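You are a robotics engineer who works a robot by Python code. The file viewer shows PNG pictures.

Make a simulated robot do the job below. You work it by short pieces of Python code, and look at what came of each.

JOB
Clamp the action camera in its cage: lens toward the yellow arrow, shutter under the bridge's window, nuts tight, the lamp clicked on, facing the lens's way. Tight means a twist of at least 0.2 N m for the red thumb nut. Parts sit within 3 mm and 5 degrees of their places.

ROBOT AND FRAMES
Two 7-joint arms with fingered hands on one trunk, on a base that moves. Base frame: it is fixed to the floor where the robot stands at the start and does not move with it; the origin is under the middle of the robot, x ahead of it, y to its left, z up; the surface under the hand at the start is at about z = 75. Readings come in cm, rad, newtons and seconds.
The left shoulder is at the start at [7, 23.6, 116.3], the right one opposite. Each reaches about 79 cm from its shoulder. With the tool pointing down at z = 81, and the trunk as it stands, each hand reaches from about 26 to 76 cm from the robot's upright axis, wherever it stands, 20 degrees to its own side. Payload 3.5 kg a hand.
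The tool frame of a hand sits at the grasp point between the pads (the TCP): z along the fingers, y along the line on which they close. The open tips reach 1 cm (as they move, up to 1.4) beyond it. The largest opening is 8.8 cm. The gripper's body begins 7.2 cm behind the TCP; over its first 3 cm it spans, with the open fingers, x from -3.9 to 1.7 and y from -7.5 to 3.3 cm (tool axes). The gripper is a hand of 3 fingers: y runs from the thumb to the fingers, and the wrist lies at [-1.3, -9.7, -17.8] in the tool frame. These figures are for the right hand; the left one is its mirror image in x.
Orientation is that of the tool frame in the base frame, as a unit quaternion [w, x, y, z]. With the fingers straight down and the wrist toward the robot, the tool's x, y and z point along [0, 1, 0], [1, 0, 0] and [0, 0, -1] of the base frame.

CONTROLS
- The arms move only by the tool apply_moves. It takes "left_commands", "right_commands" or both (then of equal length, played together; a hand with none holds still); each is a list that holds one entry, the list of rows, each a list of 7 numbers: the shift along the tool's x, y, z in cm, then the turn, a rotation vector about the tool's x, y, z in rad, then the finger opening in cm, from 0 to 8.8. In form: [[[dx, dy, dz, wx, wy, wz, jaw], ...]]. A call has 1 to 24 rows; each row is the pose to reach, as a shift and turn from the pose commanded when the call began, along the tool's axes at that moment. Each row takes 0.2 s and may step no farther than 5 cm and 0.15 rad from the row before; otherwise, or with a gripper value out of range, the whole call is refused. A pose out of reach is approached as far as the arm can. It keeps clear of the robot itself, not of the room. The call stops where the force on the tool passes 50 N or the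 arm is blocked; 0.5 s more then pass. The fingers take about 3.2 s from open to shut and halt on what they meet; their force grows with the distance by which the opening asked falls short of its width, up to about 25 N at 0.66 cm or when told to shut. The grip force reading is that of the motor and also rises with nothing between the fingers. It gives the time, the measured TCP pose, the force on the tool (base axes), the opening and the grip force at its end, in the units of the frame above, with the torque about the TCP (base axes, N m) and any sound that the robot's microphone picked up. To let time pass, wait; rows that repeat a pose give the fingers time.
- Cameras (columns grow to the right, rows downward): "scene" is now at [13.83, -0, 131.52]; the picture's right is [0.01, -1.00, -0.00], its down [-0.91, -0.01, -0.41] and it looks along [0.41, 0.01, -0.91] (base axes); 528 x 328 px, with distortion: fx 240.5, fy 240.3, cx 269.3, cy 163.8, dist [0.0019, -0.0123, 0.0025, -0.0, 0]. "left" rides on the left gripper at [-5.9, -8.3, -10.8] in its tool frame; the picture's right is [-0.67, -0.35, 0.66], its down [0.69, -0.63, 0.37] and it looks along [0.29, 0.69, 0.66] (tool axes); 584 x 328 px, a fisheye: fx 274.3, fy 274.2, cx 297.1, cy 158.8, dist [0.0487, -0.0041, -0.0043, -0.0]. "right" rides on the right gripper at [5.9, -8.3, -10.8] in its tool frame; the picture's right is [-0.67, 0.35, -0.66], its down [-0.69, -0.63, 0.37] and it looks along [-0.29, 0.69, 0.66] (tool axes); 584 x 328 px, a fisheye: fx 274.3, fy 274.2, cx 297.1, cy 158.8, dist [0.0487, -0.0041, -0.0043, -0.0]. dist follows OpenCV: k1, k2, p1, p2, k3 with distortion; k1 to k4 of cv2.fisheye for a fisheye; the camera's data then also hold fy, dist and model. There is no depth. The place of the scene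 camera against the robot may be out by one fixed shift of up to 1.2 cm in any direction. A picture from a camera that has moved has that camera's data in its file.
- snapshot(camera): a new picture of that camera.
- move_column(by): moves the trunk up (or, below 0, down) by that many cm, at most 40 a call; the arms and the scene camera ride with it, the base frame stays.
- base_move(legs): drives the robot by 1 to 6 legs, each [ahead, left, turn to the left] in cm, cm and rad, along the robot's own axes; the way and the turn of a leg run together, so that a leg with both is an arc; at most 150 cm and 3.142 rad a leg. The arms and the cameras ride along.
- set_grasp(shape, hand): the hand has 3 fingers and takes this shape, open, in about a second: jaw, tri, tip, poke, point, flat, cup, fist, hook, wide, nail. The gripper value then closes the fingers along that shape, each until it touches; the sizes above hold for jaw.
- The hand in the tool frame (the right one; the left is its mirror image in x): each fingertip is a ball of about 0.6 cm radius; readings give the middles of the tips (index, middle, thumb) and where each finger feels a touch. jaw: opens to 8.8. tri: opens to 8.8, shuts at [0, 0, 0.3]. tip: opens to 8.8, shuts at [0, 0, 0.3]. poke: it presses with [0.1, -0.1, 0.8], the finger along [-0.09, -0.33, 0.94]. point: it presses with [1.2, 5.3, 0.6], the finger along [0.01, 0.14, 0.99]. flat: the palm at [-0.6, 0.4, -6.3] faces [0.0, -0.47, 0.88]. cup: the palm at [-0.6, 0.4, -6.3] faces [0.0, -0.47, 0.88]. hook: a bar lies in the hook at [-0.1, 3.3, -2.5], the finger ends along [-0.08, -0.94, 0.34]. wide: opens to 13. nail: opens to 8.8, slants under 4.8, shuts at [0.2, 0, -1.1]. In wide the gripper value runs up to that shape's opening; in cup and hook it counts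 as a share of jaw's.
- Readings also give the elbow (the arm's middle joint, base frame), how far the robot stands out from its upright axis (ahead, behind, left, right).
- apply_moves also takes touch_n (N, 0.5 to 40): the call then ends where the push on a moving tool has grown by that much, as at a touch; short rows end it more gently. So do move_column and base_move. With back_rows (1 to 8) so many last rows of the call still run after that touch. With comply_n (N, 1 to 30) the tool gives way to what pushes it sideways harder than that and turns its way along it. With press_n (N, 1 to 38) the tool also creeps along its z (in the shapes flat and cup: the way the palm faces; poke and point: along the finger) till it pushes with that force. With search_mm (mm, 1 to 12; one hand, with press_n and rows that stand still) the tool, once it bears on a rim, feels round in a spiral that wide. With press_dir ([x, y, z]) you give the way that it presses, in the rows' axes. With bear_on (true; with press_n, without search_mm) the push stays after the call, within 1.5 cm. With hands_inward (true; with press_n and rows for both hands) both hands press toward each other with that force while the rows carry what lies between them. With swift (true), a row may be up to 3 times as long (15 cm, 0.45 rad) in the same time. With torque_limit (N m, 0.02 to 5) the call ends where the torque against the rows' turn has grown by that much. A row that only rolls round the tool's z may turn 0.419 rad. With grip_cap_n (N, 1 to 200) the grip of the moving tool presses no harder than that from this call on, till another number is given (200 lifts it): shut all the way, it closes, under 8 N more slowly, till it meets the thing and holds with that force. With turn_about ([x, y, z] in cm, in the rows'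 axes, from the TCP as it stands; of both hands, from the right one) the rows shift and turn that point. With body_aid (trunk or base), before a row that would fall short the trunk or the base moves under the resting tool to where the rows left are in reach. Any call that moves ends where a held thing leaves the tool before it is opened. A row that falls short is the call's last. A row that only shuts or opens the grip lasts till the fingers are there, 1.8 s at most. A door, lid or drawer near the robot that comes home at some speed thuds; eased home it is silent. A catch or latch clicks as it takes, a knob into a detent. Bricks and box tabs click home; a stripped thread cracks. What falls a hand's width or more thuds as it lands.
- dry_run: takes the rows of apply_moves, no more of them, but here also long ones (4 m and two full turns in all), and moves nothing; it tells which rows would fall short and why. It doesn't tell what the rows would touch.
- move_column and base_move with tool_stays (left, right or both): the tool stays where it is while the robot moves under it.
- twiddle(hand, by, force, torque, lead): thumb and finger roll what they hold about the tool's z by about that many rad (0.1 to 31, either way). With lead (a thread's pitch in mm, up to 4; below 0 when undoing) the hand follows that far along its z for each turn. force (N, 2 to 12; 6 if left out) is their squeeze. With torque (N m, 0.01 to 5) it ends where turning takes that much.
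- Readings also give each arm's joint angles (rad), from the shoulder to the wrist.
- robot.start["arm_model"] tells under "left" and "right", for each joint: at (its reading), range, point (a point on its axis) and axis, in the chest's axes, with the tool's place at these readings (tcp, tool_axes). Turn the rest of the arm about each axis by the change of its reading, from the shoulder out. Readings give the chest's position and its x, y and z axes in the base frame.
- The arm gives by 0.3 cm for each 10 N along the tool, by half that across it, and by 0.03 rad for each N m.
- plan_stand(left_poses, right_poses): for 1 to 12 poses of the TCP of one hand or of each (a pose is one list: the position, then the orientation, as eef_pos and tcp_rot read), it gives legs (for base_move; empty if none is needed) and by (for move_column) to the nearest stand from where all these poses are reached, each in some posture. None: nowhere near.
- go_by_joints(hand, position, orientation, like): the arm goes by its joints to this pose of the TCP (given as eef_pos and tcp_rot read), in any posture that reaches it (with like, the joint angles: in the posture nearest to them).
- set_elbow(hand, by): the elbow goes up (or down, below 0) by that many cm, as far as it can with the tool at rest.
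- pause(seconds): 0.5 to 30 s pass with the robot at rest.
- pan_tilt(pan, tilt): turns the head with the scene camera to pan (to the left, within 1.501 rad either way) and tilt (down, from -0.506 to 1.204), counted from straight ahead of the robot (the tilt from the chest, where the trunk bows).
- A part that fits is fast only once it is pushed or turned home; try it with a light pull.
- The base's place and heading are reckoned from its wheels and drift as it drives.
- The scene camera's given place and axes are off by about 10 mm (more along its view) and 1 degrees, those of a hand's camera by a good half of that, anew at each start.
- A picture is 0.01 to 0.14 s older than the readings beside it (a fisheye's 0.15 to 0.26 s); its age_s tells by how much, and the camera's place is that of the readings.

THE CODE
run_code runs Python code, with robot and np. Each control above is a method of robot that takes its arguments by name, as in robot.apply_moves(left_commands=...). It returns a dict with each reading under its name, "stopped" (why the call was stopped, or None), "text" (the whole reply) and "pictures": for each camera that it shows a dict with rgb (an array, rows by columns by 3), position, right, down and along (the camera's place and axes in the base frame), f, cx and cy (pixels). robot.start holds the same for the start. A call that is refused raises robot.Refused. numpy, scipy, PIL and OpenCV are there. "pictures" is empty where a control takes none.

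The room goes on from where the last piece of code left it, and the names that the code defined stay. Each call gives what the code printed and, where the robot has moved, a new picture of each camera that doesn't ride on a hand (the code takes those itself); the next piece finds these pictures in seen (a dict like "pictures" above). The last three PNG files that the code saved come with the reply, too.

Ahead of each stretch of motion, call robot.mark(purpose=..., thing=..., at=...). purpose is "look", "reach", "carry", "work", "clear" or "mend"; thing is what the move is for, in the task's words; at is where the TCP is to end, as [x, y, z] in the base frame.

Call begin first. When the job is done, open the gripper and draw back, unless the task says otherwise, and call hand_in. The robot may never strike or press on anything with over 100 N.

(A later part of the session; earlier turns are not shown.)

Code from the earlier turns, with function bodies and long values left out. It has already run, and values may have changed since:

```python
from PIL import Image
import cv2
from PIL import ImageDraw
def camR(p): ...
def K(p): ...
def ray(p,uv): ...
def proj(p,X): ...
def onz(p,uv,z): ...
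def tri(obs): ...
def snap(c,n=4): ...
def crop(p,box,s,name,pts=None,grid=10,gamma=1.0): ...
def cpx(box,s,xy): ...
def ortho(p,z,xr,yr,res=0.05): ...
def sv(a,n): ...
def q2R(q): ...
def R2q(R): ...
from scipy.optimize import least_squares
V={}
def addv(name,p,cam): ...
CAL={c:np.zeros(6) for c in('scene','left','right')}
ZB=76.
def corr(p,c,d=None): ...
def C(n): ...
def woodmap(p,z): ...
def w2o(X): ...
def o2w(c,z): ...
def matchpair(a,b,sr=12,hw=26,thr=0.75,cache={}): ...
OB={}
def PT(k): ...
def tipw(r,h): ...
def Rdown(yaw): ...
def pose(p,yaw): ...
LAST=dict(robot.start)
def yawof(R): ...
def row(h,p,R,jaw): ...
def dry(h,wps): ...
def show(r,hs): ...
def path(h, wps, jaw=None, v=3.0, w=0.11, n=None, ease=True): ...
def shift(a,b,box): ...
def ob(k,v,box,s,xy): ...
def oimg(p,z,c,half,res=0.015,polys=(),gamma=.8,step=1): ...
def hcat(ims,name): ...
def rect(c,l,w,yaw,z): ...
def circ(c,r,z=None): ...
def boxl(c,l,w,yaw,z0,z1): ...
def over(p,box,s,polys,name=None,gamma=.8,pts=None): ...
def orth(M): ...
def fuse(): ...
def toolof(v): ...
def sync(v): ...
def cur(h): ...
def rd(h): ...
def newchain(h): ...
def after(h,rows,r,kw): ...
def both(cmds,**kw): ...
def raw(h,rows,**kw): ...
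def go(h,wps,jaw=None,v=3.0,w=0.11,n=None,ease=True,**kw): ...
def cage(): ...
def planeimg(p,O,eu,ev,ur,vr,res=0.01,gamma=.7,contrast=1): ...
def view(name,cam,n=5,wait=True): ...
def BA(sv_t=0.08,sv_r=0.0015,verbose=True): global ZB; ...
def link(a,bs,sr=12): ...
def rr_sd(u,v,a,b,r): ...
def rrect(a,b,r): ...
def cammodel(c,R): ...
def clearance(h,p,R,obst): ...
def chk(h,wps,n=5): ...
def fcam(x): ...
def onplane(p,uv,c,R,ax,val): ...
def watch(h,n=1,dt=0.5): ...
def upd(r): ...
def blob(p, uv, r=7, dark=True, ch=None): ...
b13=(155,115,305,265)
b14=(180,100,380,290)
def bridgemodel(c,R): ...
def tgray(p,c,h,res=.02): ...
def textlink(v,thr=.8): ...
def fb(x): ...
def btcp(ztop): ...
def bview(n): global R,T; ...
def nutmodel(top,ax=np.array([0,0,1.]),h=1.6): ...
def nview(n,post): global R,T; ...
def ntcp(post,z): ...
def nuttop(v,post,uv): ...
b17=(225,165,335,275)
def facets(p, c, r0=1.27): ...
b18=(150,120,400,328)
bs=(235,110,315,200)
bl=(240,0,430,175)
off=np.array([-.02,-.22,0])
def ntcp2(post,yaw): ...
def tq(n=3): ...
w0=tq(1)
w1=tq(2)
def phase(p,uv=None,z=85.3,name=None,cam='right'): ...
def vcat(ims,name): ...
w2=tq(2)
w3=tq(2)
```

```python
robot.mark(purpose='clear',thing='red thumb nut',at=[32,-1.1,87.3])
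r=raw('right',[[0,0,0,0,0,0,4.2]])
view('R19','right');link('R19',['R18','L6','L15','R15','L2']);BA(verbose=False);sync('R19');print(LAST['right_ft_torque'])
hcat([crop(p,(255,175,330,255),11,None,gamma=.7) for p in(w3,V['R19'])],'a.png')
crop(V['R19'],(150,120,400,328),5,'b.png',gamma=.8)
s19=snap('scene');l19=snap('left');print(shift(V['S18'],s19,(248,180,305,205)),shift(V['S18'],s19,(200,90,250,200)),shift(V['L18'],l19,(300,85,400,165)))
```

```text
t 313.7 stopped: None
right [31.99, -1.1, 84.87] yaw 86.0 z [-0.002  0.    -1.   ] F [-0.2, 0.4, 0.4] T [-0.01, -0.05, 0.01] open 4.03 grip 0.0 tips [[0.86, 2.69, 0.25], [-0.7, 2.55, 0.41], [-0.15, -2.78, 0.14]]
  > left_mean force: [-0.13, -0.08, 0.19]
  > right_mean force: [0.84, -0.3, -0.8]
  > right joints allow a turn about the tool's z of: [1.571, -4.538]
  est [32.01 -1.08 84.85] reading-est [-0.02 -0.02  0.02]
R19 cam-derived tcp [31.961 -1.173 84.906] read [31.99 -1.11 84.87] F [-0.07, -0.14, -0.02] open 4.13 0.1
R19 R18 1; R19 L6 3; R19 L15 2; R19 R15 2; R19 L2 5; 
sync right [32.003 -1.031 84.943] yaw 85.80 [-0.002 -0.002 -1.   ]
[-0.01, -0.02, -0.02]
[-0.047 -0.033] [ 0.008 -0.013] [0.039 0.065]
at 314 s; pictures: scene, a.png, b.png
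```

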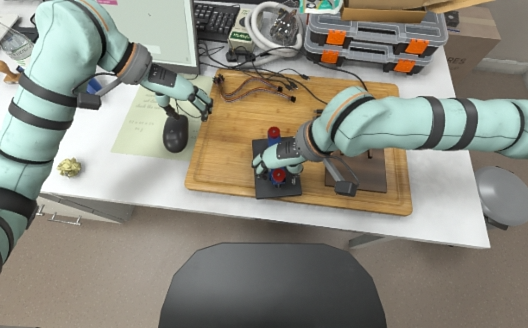

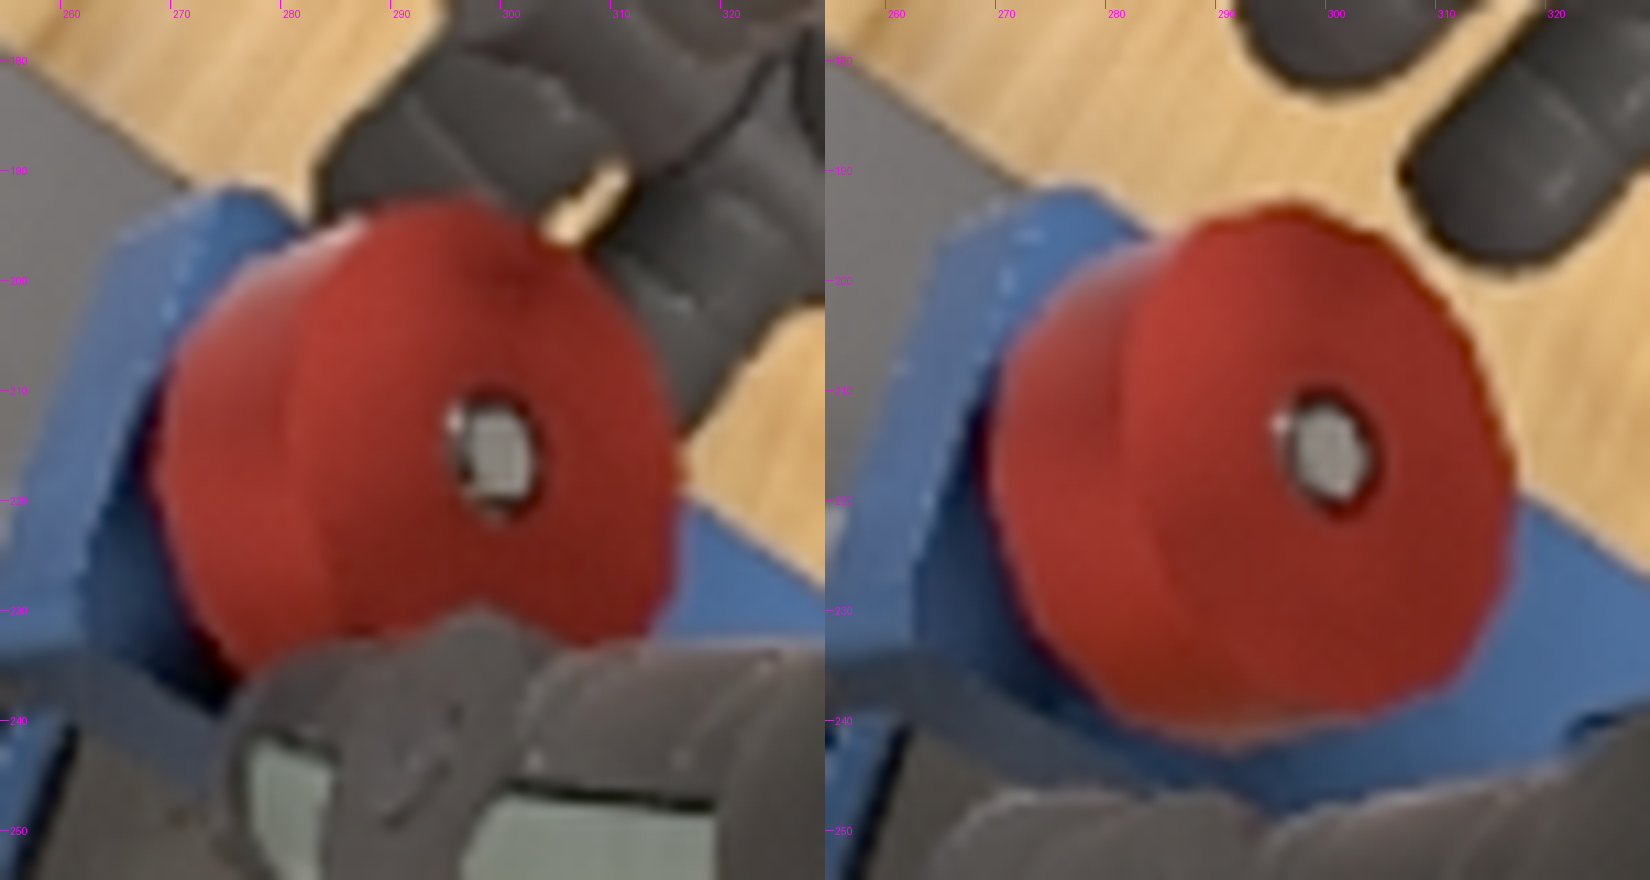

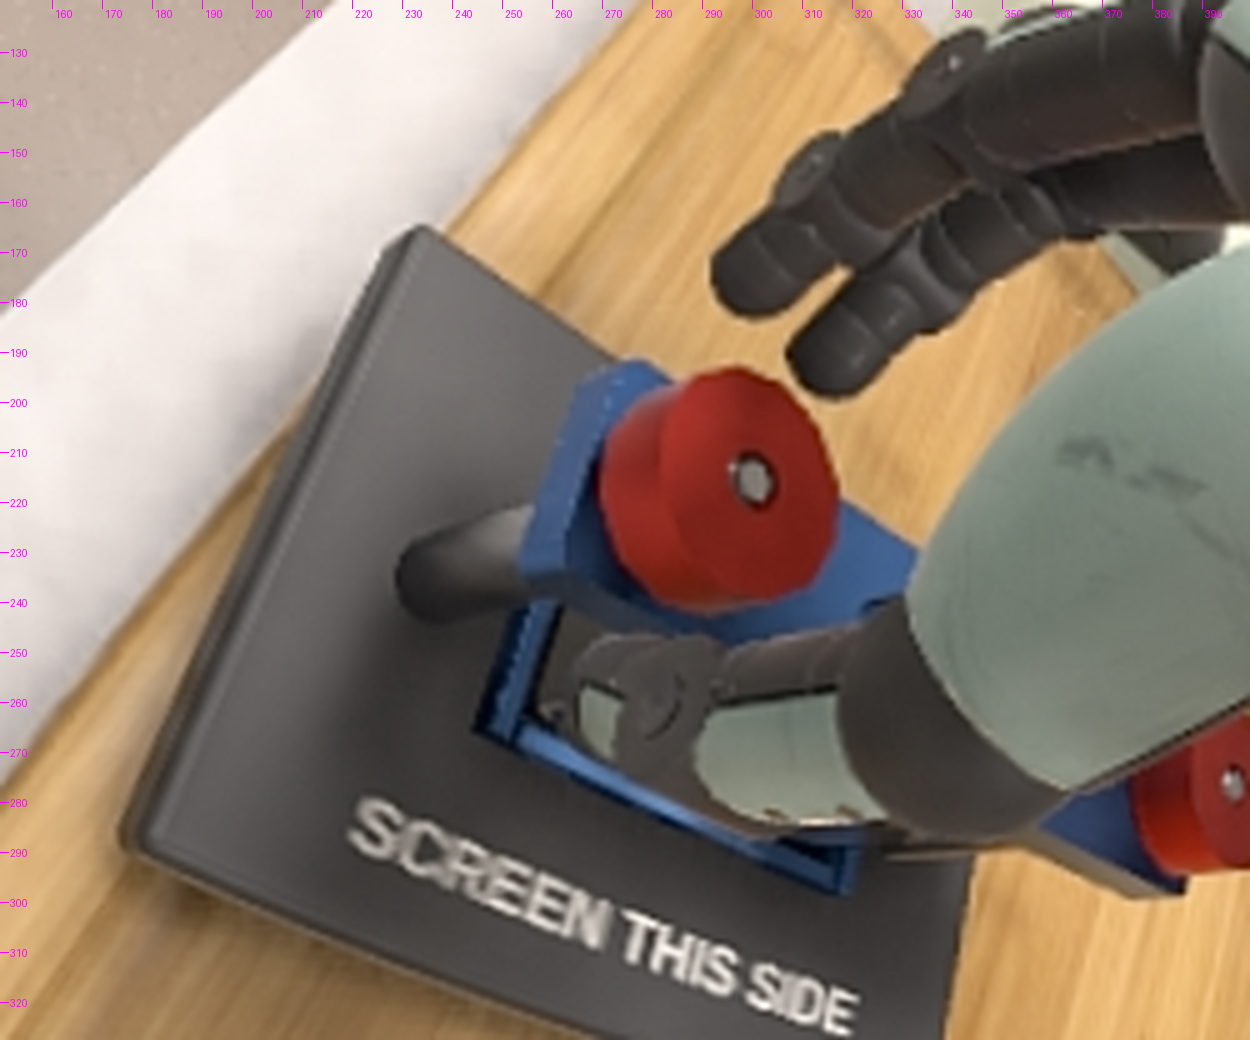

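```python
ob('pN2','R19',b18,5,(753,480));ob('pF2','R19',b18,5,(1232,785));BA(verbose=False);sync('R19');print(PT('pN2'),PT('pF2'))
pF2=PT('pF2')[0];pN2=PT('pN2')[0];T,R=cur('right');t=ntcp2(pF2,110)
robot.mark(purpose='reach',thing='red thumb nut',at=[float(a) for a in t])
r=go('right',[(T+[.2,0,2.3],88),((T+t)/2+[0,0,3],98),(t+[-.2,0,2.2],109),(t,110)],v=1.6)
view('R20','right');link('R20',['R12','L6','L15','R8']);
OB['pF2']['R20']=blob(V['R20'],(301,217),r=9)[0]-[.5,0];BA(verbose=False);sync('R20');print(PT('pF2'))
T,R=cur('right');print((PT('pF2')[0]-T)@R)
crop(V['R20'],(100,40,400,300),4,'a.png',gamma=.8)
```

```text
sync right [31.993 -1.068 84.936] yaw 85.79 [-0.002 -0.001 -1.   ]
(array([32.013, -1.173, 85.197]), [array([ 0. , -0.4]), array([ 0. , -0.2]), array([-0.5, -0. ])]) (array([41.965, -0.199, 85.19 ]), [array([ 0.4, -0.6]), array([ 0.3, -0. ]), array([0.1, 0.2]), array([-0.2, -0.2])])
t 316.8 stopped: None
right [41.71, 0.05, 84.85] yaw 109.9 z [-0.001 -0.004 -1.   ] F [-0.6, 0.9, 0.9] T [0.01, -0.01, 0.01] open 4.13 grip 0.1 tips [[0.86, 2.69, 0.25], [-0.69, 2.74, 0.45], [-0.15, -2.78, 0.14]]
  > right joints allow a turn about the tool's z of: [2.269, -3.665]
  est [41.871  0.001 84.88 ] reading-est [-0.161  0.049 -0.03 ]
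R20 cam-derived tcp [41.697  0.069 84.812] read [41.71  0.05 84.88] F [-0.1, -0.07, 0.06] open 4.13 0.1
R20 R12 6; R20 L6 9; R20 L15 3; R20 R8 5; 
sync right [41.785  0.058 84.861] yaw 109.84 [ 0.001 -0.001 -1.   ]
(array([41.963, -0.191, 85.193]), [array([ 0.5, -0.6]), array([ 0.3, -0. ]), array([0.1, 0.2]), array([-0.2, -0.1]), array([-0.1, -0. ])])
[-0.083 -0.295 -0.332]
at 317 s; pictures: scene, a.png
```

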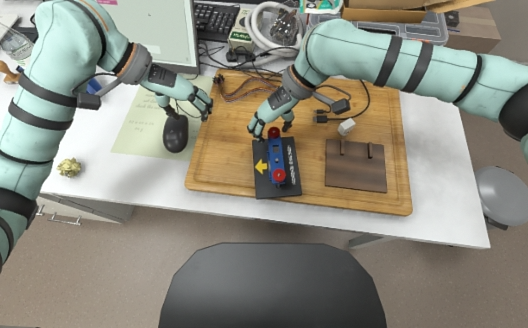

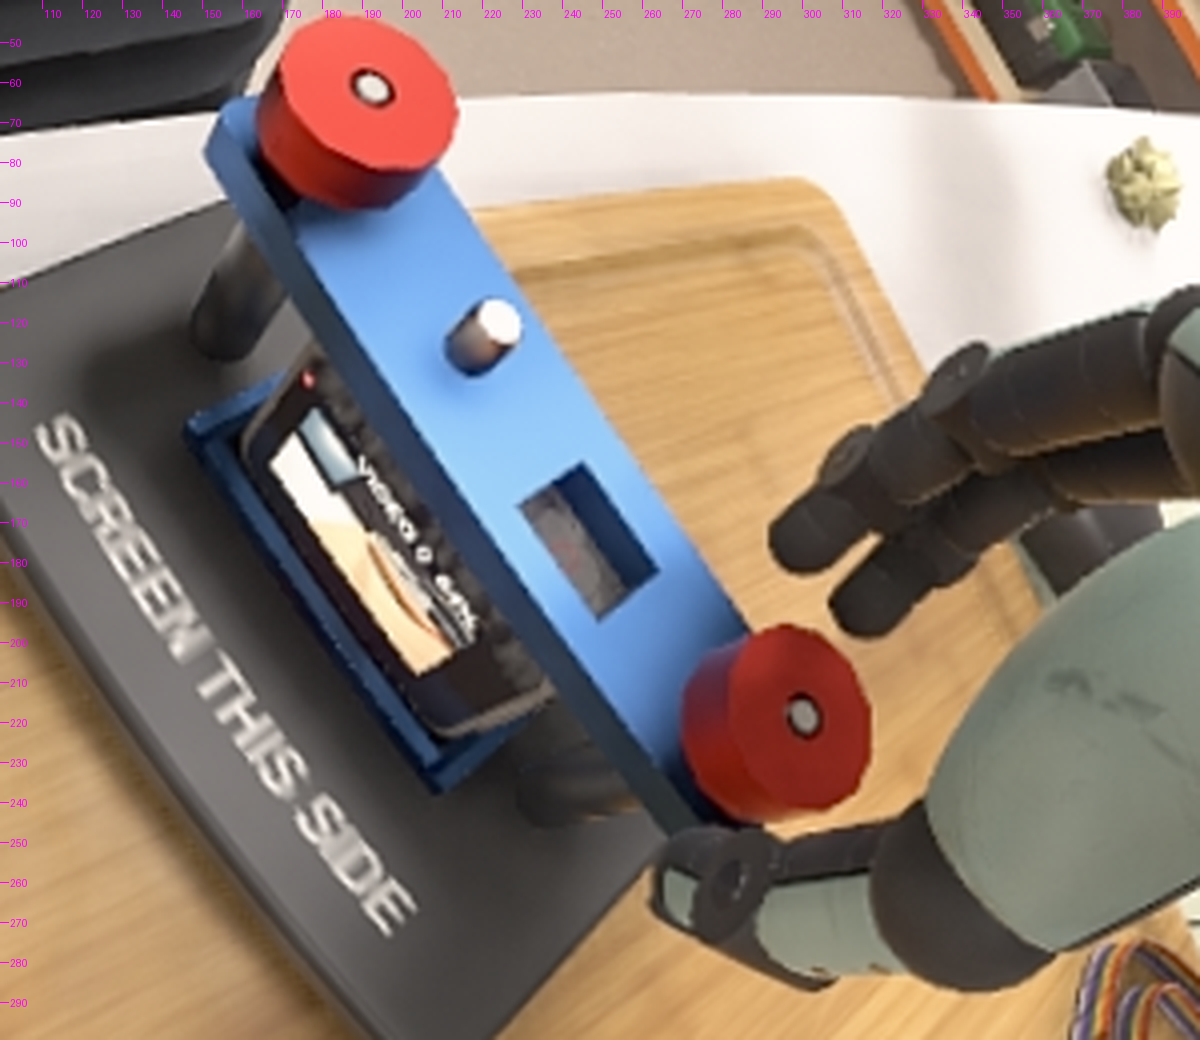

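```python
robot.mark(purpose='work',thing='red thumb nut',at=[float(a) for a in ntcp2(pF2,98)])
r=raw('right',[[-.07,-.1,0,0,0,0,4.2],[-.07,-.1,0,0,0,0,0]],grip_cap_n=19)
w0=tq(1)
off=np.array([-.02,-.2,0])
r=raw('right',[[0,0,0,0,0,.05*(i+1),0] for i in range(4)],torque_limit=0.3,turn_about=list(off))
w1=tq(2)
hcat([crop(p,(255,175,330,255),11,None,gamma=.7) for p in(w0,w1)],'a.png')
```

```text
t 319.4 stopped: None
right [42.09, 0.18, 84.94] yaw 109.8 z [ 0.    -0.002 -1.   ] F [2.1, 0.7, -0.4] T [-0.02, 0.02, -0.1] open 1.51 grip 18.5 tips [[0.78, 1.25, 0.25], [-0.7, 1.1, 0.33], [0.04, -1.75, 0.15]]
  > right_touch: [[0.68, 1.0, 0.31], [-0.5, 0.72, 0.32], [0.0, -1.37, 0.15]]
  > right joints allow a turn about the tool's z of: [2.269, -3.665]
  est [41.884 -0.012 84.861] reading-est [0.206 0.192 0.079]
Tz [-0.06] mean [ 0.03 -0.01 -0.06] F [2.15, 1.29, -0.19] open 1.46 grip 19.1 touch [[0.71, 0.95, 0.27], [-0.46, 0.78, 0.3], [0.04, -1.33, 0.2]] tips [[0.78, 1.25, 0.25], [-0.7, 1.1, 0.33], [0.04, -1.75, 0.15]]
t 321.1 stopped: None
right [41.94, 0.06, 84.91] yaw 99.1 z [ 0.008  0.001 -1.   ] F [2.7, -0.2, 0.3] T [0.0, -0.01, 0.11] open 1.35 grip 19.3 tips [[0.87, 1.19, 0.3], [-0.65, 1.08, 0.39], [-0.17, -1.7, 0.12]]
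  > right_touch: [[0.77, 0.86, 0.34], [-0.45, 0.87, 0.45], [-0.06, -1.39, 0.15]]
  > right joints allow a turn about the tool's z of: [2.094, -4.014]
Tz [0.14, 0.14] mean [0.    0.005 0.14 ] F [1.18, -0.95, 1.13] open 1.29 grip 19.0 touch [[0.53, 0.91, 0.37], [-0.67, 0.79, 0.35], [-0.13, -1.38, 0.19]] tips [[0.66, 1.14, 0.31], [-0.79, 1.1, 0.31], [-0.24, -1.8, 0.2]]
at 322 s; pictures: scene, a.png
```

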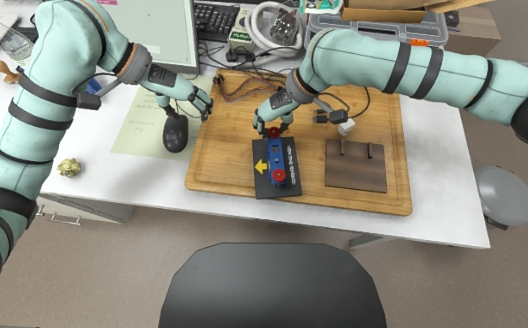

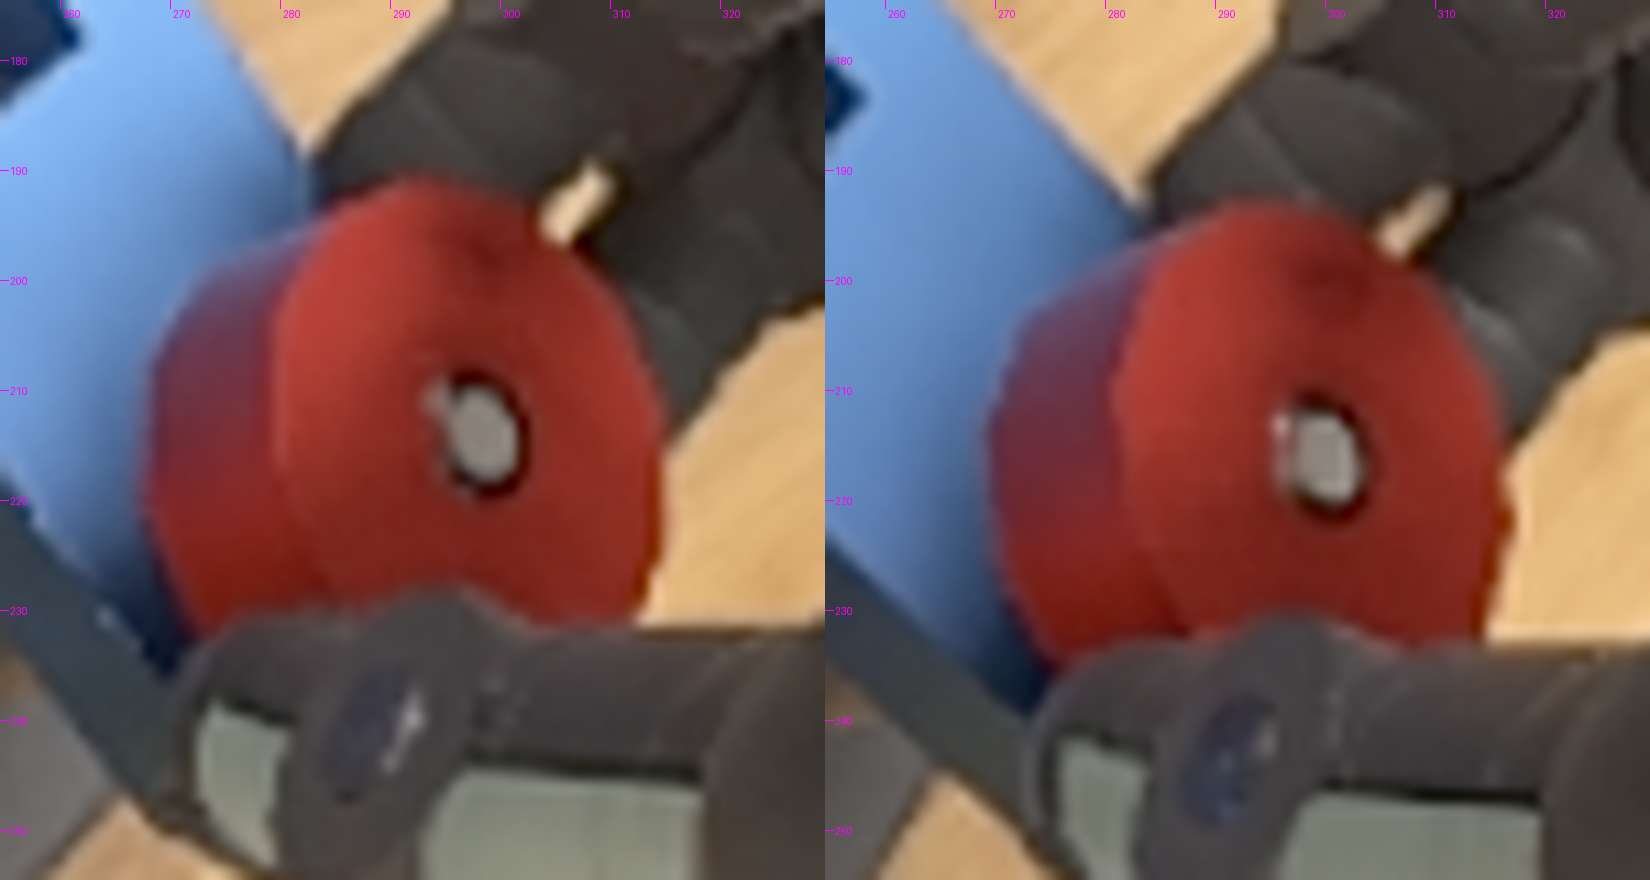

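```python
r=raw('right',[[0,0,0,0,0,.055*(i+1),0] for i in range(3)],torque_limit=0.18,turn_about=list(off))
w2=tq(2)
hcat([crop(p,(255,175,330,255),11,None,gamma=.7) for p in(w1,w2)],'a.png')
```

```text
t 322.9 stopped: None
right [41.95, 0.06, 84.93] yaw 89.8 z [ 0.004 -0.    -1.   ] F [1.3, -0.4, 0.1] T [0.03, 0.0, 0.26] open 1.29 grip 18.4 tips [[0.68, 1.09, 0.27], [-0.82, 1.05, 0.43], [-0.3, -1.72, 0.16]]
  > right_touch: [[0.59, 0.89, 0.3], [-0.62, 0.82, 0.38], [-0.18, -1.46, 0.17]]
  > right joints allow a turn about the tool's z of: [1.92, -4.014]
Tz [0.29, 0.29] mean [-0.01  -0.005  0.29 ] F [2.17, -1.2, -0.1] open 1.35 grip 19.3 touch [[0.67, 0.86, 0.33], [-0.57, 0.82, 0.42], [-0.09, -1.47, 0.22]] tips [[0.71, 1.24, 0.32], [-0.82, 1.05, 0.43], [-0.3, -1.85, 0.18]]
at 324 s; pictures: scene, a.png
```

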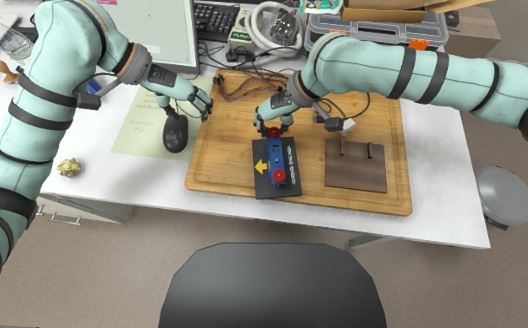

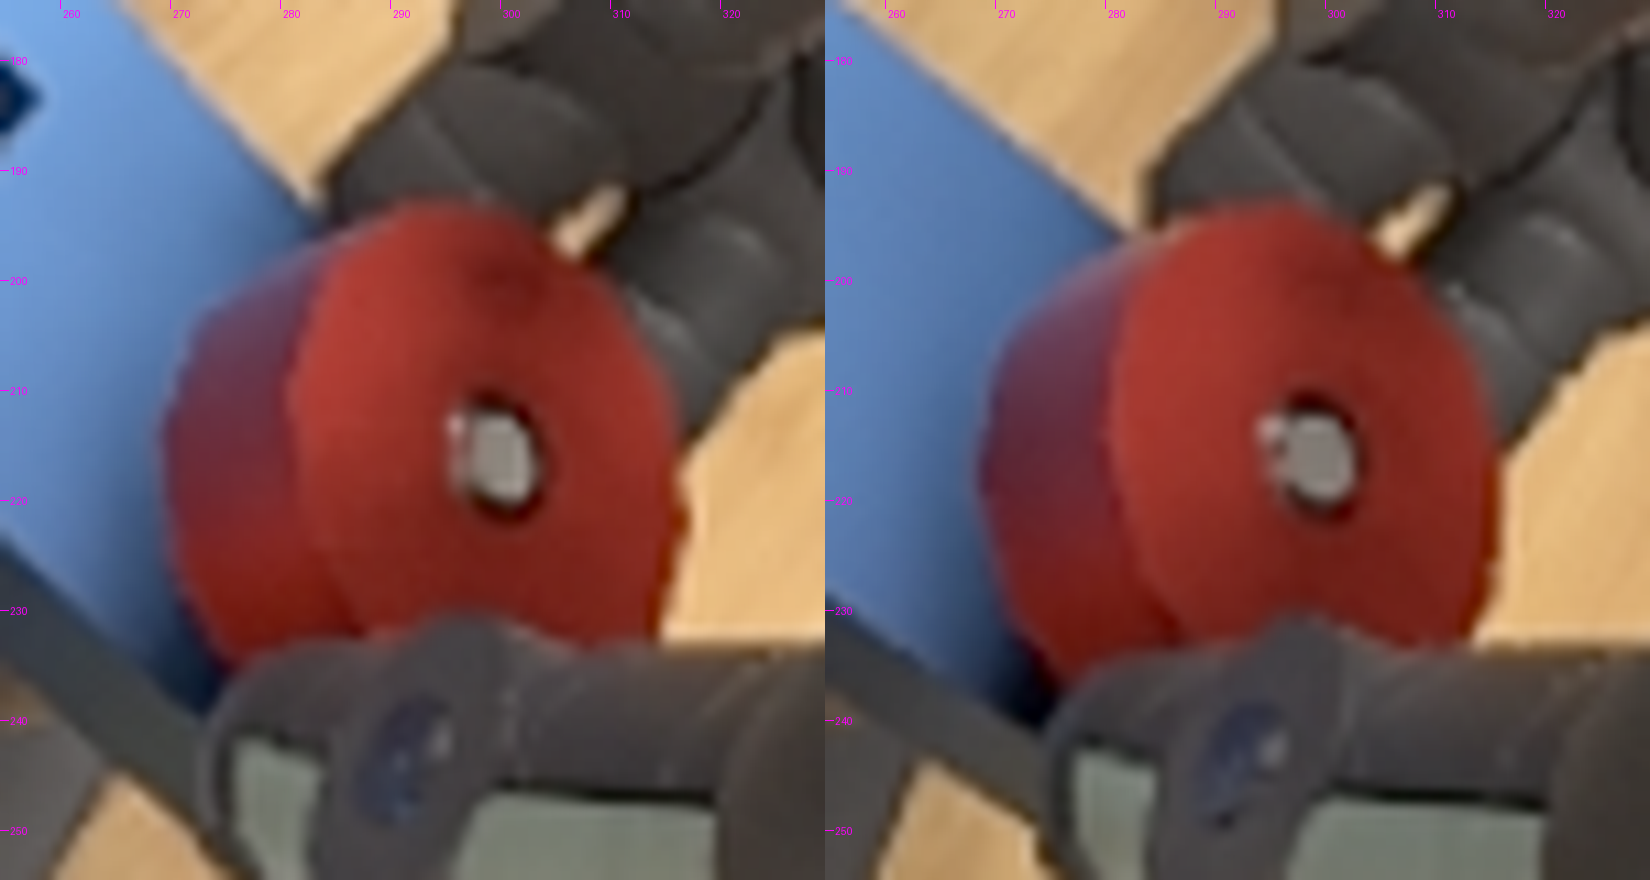

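```python
b20=(100,40,400,300)
ob('stud2','R20',b20,4,(501,321));ob('stud2','L18',bl,7,(579,412));ob('pN2','R20',b20,4,(372,89))
LT=np.array([PT('lampT%d'%i)[0] for i in(1,2,3,4)]);lc=LT.mean(0)
e=(LT[3]-LT[0]+LT[2]-LT[1])/2;lyaw=np.degrees(np.arctan2(e[1],e[0]))-90;print(lc,lyaw,np.linalg.norm(e),PT('stud2'))
T,R=cur('right')
robot.mark(purpose='clear',thing='red thumb nut',at=[float(a) for a in T+[0,0,2.6]])
r=raw('right',[[0,0,0,0,0,0,4.0]])
robot.mark(purpose='reach',thing='lamp',at=[float(lc[0]),float(lc[1]),79.7])
r=go('right',[(T+[0,-.1,2.6],89),([44,-8,87.5],65),([lc[0]-.1,lc[1]+.6,84.5],lyaw+2),([lc[0],lc[1],82.4],lyaw)],v=2.2,grip_cap_n=5)
view('R21','right');view('S21','scene',wait=False);view('L21','left',wait=False)
link('R21',['R1','R2','R0','L6','L1']);link('S21',['S0']);link('L21',['L15','L18']);BA();sync('R21')
LT=np.array([PT('lampT%d'%i)[0] for i in(1,2,3,4)]);lc=LT.mean(0)
over(C('R21'),(0,0,584,328),2.5,[],'a.png',pts=np.vstack([LT,[PT(k)[0] for k in('pF2','pN2','stud2')]]))
hcat([over(C('R21'),(225,165,335,275),7,[circ([*lc[:2],ZB],.9)],pts=LT),oimg(C('R21'),lc[2],lc,3,res=.008,polys=[rect(lc,1.9,3.3,lyaw,0)])],'b.png')
hcat([over(C('S21'),bs,10,[],pts=[PT(k)[0] for k in('pF2','pN2','stud2')]),over(C('L21'),(235,10,365,130),7.5,[],pts=[PT(k)[0] for k in('pF2','pN2','stud2')])],'c.png')
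```

```text
[ 47.128 -17.981  80.638] 32.683582299646176 3.313852993737931 (array([35.453, -0.697, 84.665]), [array([-0.1, -0.1]), array([-0. ,  0.1])])
t 325.3 stopped: None
right [41.94, 0.09, 84.96] yaw 89.4 z [ 0.002 -0.    -1.   ] F [-0.5, -1.2, -0.4] T [-0.03, 0.0, -0.03] open 3.99 grip 0.1 tips [[0.73, 2.58, 0.26], [-0.66, 2.55, 0.33], [-0.1, -2.72, 0.24]]
  > left_mean force: [-0.03, 0.25, -0.07]
  > right_mean force: [1.08, -0.08, 0.02]
  > right joints allow a turn about the tool's z of: [1.92, -4.014]
  est [41.95  0.06 84.93] reading-est [-0.01  0.03  0.03]
t 329.0 stopped: None
right [46.76, -17.98, 82.37] yaw 32.4 z [-0.005  0.003 -1.   ] F [0.0, 0.1, 1.0] T [0.02, 0.0, 0.04] open 4.04 grip 0.1 tips [[0.73, 2.58, 0.26], [-0.66, 2.55, 0.33], [-0.1, -2.72, 0.24]]
  > right joints allow a turn about the tool's z of: [1.396, -4.712]
  est [ 47.128 -17.981  82.4  ] reading-est [-0.368  0.001 -0.03 ]
R21 cam-derived tcp [ 46.817 -18.118  82.4  ] read [ 46.77 -17.98  82.38] F [-0.01, -0.37, 0.41] open 4.04 0.0
L21 cam-derived tcp [42.455 16.439 89.947] read [42.41 16.47 90.16] F [-0.17, 0.06, -0.01] open 3.97 0.1
R21 R1 5; R21 R2 3; R21 R0 6; R21 L6 4; R21 L1 6; 
S21 S0 30; 
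L21 L15 21; L21 L18 24; 
scene [0.112 0.018 1.777] [-0.577 -0.294  0.294] sd [0.113 0.122 0.103]
left [-0.167  0.16  -0.829] [ 0.303 -0.192  0.024] sd [0.042 0.04  0.062]
right [-0.312 -0.252 -0.129] [0.086 0.352 0.031] sd [0.051 0.043 0.051]
ZB 76.78 0.06 rms [(2388, 1.02, 0.17), (693, 0.35, 0.18), (12, 0.55, 0.57), (336, 0.44, 0.22)]
{'R17': [0.02, -0.02, -0.04], 'R18': [0.04, 0.01, 0.04], 'S18': [0.0, -0.01, 0.0], 'L18': [0.02, 0.02, -0.01], 'R19': [0.07, -0.0, 0.02], 'R20': [0.04, 0.01, 0.01], 'R21': [0.01, -0.06, 0.1], 'S21': [-0.01, 0.0, -0.01], 'L21': [0.0, 0.01, 0.01]}
sync right [ 46.886 -17.992  82.357] yaw 32.41 [-0.004  0.    -1.   ]
at 330 s; pictures: scene, a.png, b.png, c.png
```

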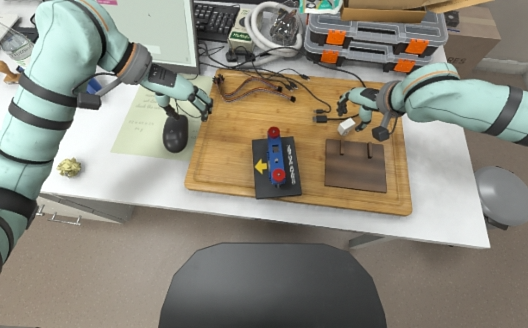

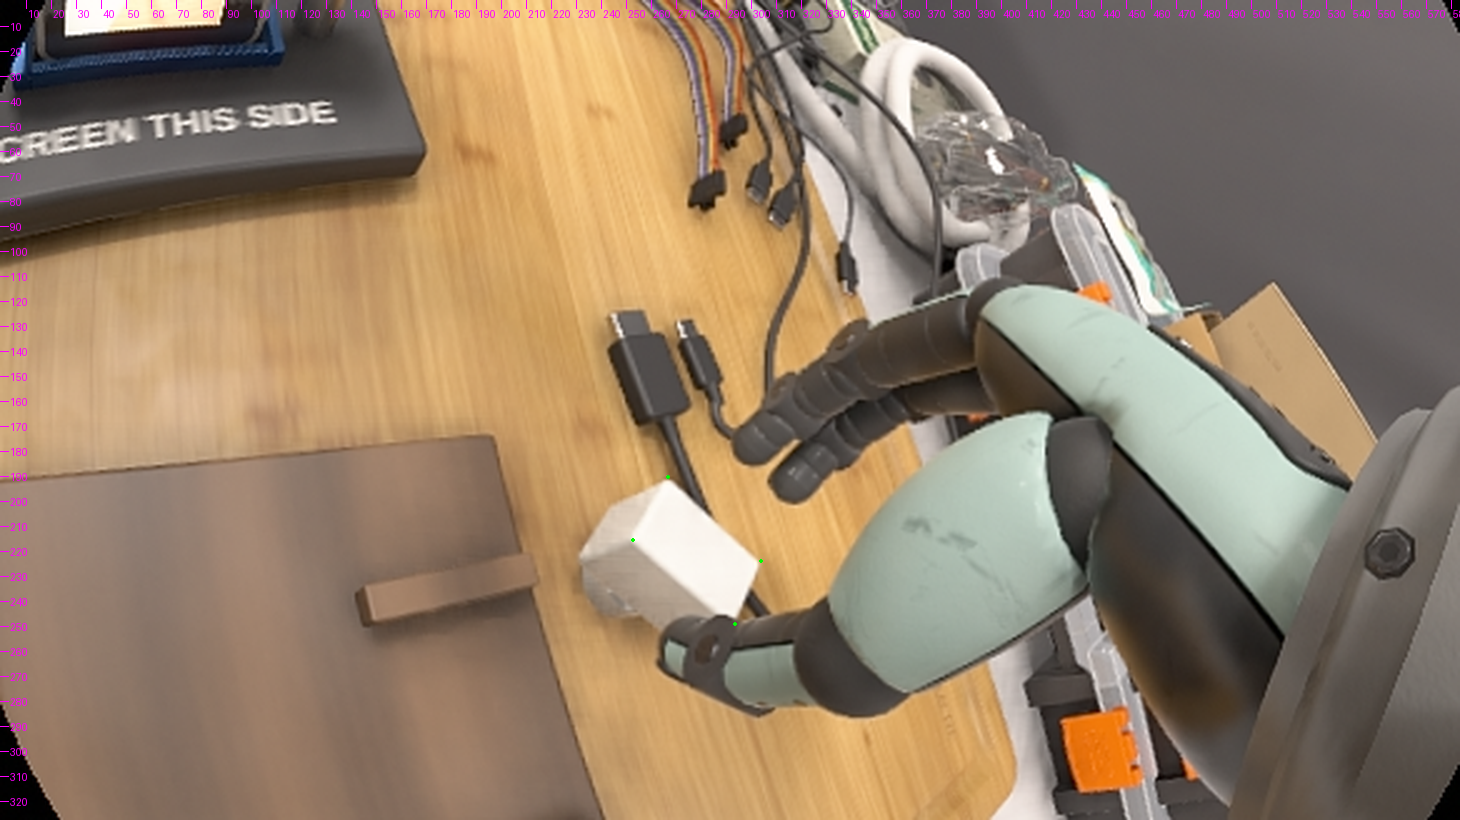

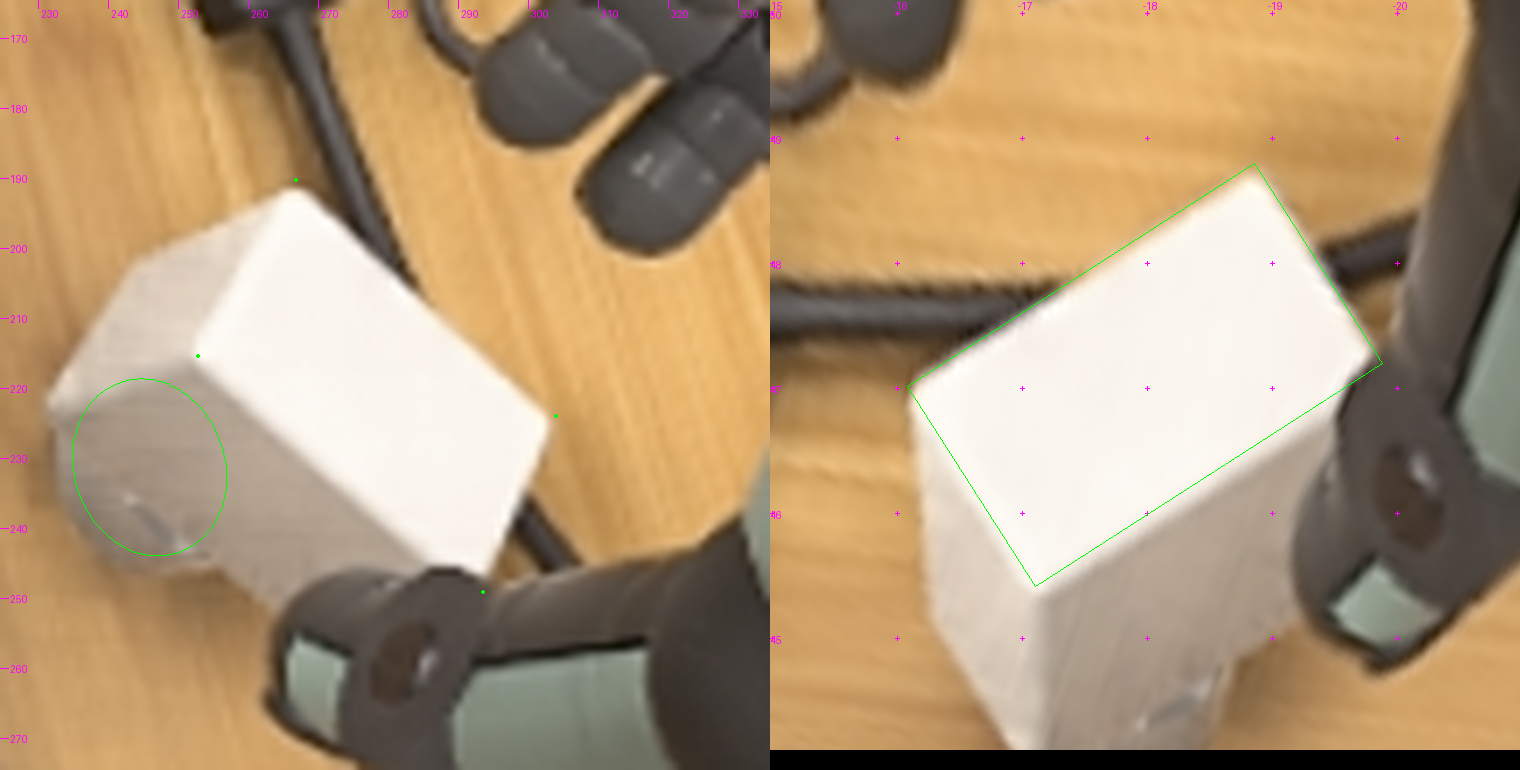

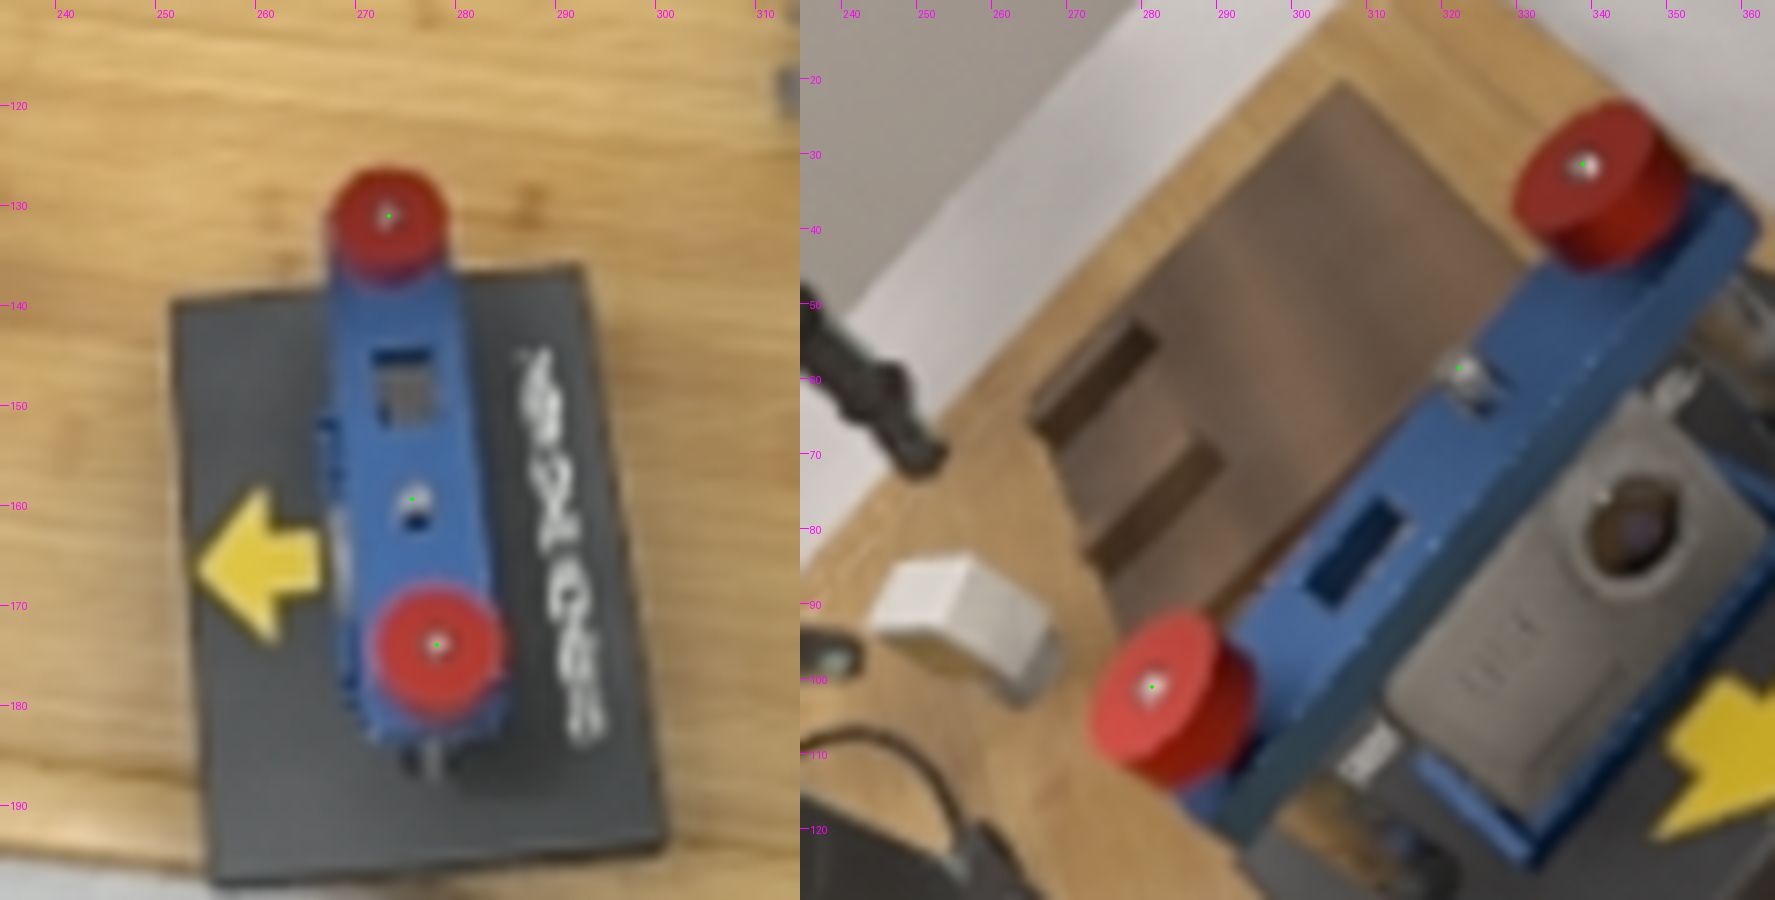

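```python
pts=np.vstack([onz(C('R21'),cpx(b17,7,[(54,450),(62,505),(90,550),(130,573),(160,576)]),ZB),onz(C('R2'),cpx(b14,6,[(472,255),(482,310),(520,348),(560,359)]),ZB),onz(C('R1'),cpx(b13,8,[(616,375),(628,425),(665,470),(710,489)]),ZB)])[:,:2]
s=least_squares(lambda x:np.linalg.norm(pts-x[:2],axis=1)-x[2],np.r_[lc[:2],1]);print(s.x,s.fun.round(2),lc,np.linalg.norm(pts-lc[:2],axis=1).round(2))
lc2=lc-0.03*Rdown(lyaw)[:,1]
hcat([over(C('L21'),(238,75,278,112),16,[circ([*lc2[:2],ZB],1.1)]+boxl(lc2,1.85,3.25,lyaw,ZB+1.1,lc[2])),over(C('L7'),(460,150,505,200),12,[circ([*lc2[:2],ZB],1.1)]+boxl(lc2,1.85,3.25,lyaw,ZB+1.1,lc[2]))],'b.png')
t=lc2+0.1*Rdown(lyaw)[:,1];t[2]=79.7
rows=path('right',[(t,lyaw)],n=5,jaw=3.6);rows.append(rows[-1][:6]+[0])
r=raw('right',rows,grip_cap_n=5)
view('R22','right');link('R22',['R21','R2','R1']);BA(verbose=False);sync('R22');print(LAST.get('right_touch'))
LT=np.array([PT('lampT%d'%i)[0] for i in(1,2,3,4)]);lc2=LT.mean(0)-0.03*Rdown(lyaw)[:,1]
b22=(240,160,350,270)
over(C('R22'),b22,9,[circ([*lc2[:2],ZB],1.1)]+boxl(lc2,1.85,3.25,lyaw,ZB+1.1,lc[2]),'a.png',gamma=1.2)
```

```text
[ 47.043 -17.979   1.058] [-0.01 -0.    0.02  0.02  0.02 -0.02  0.06  0.01 -0.05 -0.   -0.   -0.01 -0.03] [ 47.112 -17.978  80.645] [1.11 1.12 1.14 1.12 1.1  1.07 1.18 1.13 1.06 1.09 1.12 1.12 1.09]
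t 332.5 stopped: None
right [47.17, -17.92, 79.84] yaw 32.4 z [ 0.003  0.001 -1.   ] F [-0.6, 0.7, -0.3] T [0.01, -0.02, -0.04] open 1.55 grip 5.1 tips [[0.66, 1.27, 0.38], [-0.67, 1.4, 0.34], [-0.05, -1.65, 0.32]]
  > right_touch: [[0.7, 0.94, 0.36], [-0.69, 0.88, 0.31], [-0.06, -1.12, 0.32]]
  > right joints allow a turn about the tool's z of: [1.571, -4.538]
  est [ 47.17 -17.94  79.7 ] reading-est [-0.    0.02  0.14]
R22 cam-derived tcp [ 47.083 -18.14   79.732] read [ 47.18 -17.92  79.84] F [-0.38, -0.05, 0.46] open 1.54 4.8
R22 R21 8; R22 R2 3; R22 R1 4; 
sync right [ 47.214 -17.97   79.726] yaw 32.40 [ 0.001  0.001 -1.   ]
[[0.74, 0.94, 0.42], [-0.73, 0.95, 0.27], [-0.02, -1.1, 0.32]]
at 333 s; pictures: scene, b.png, a.png
```

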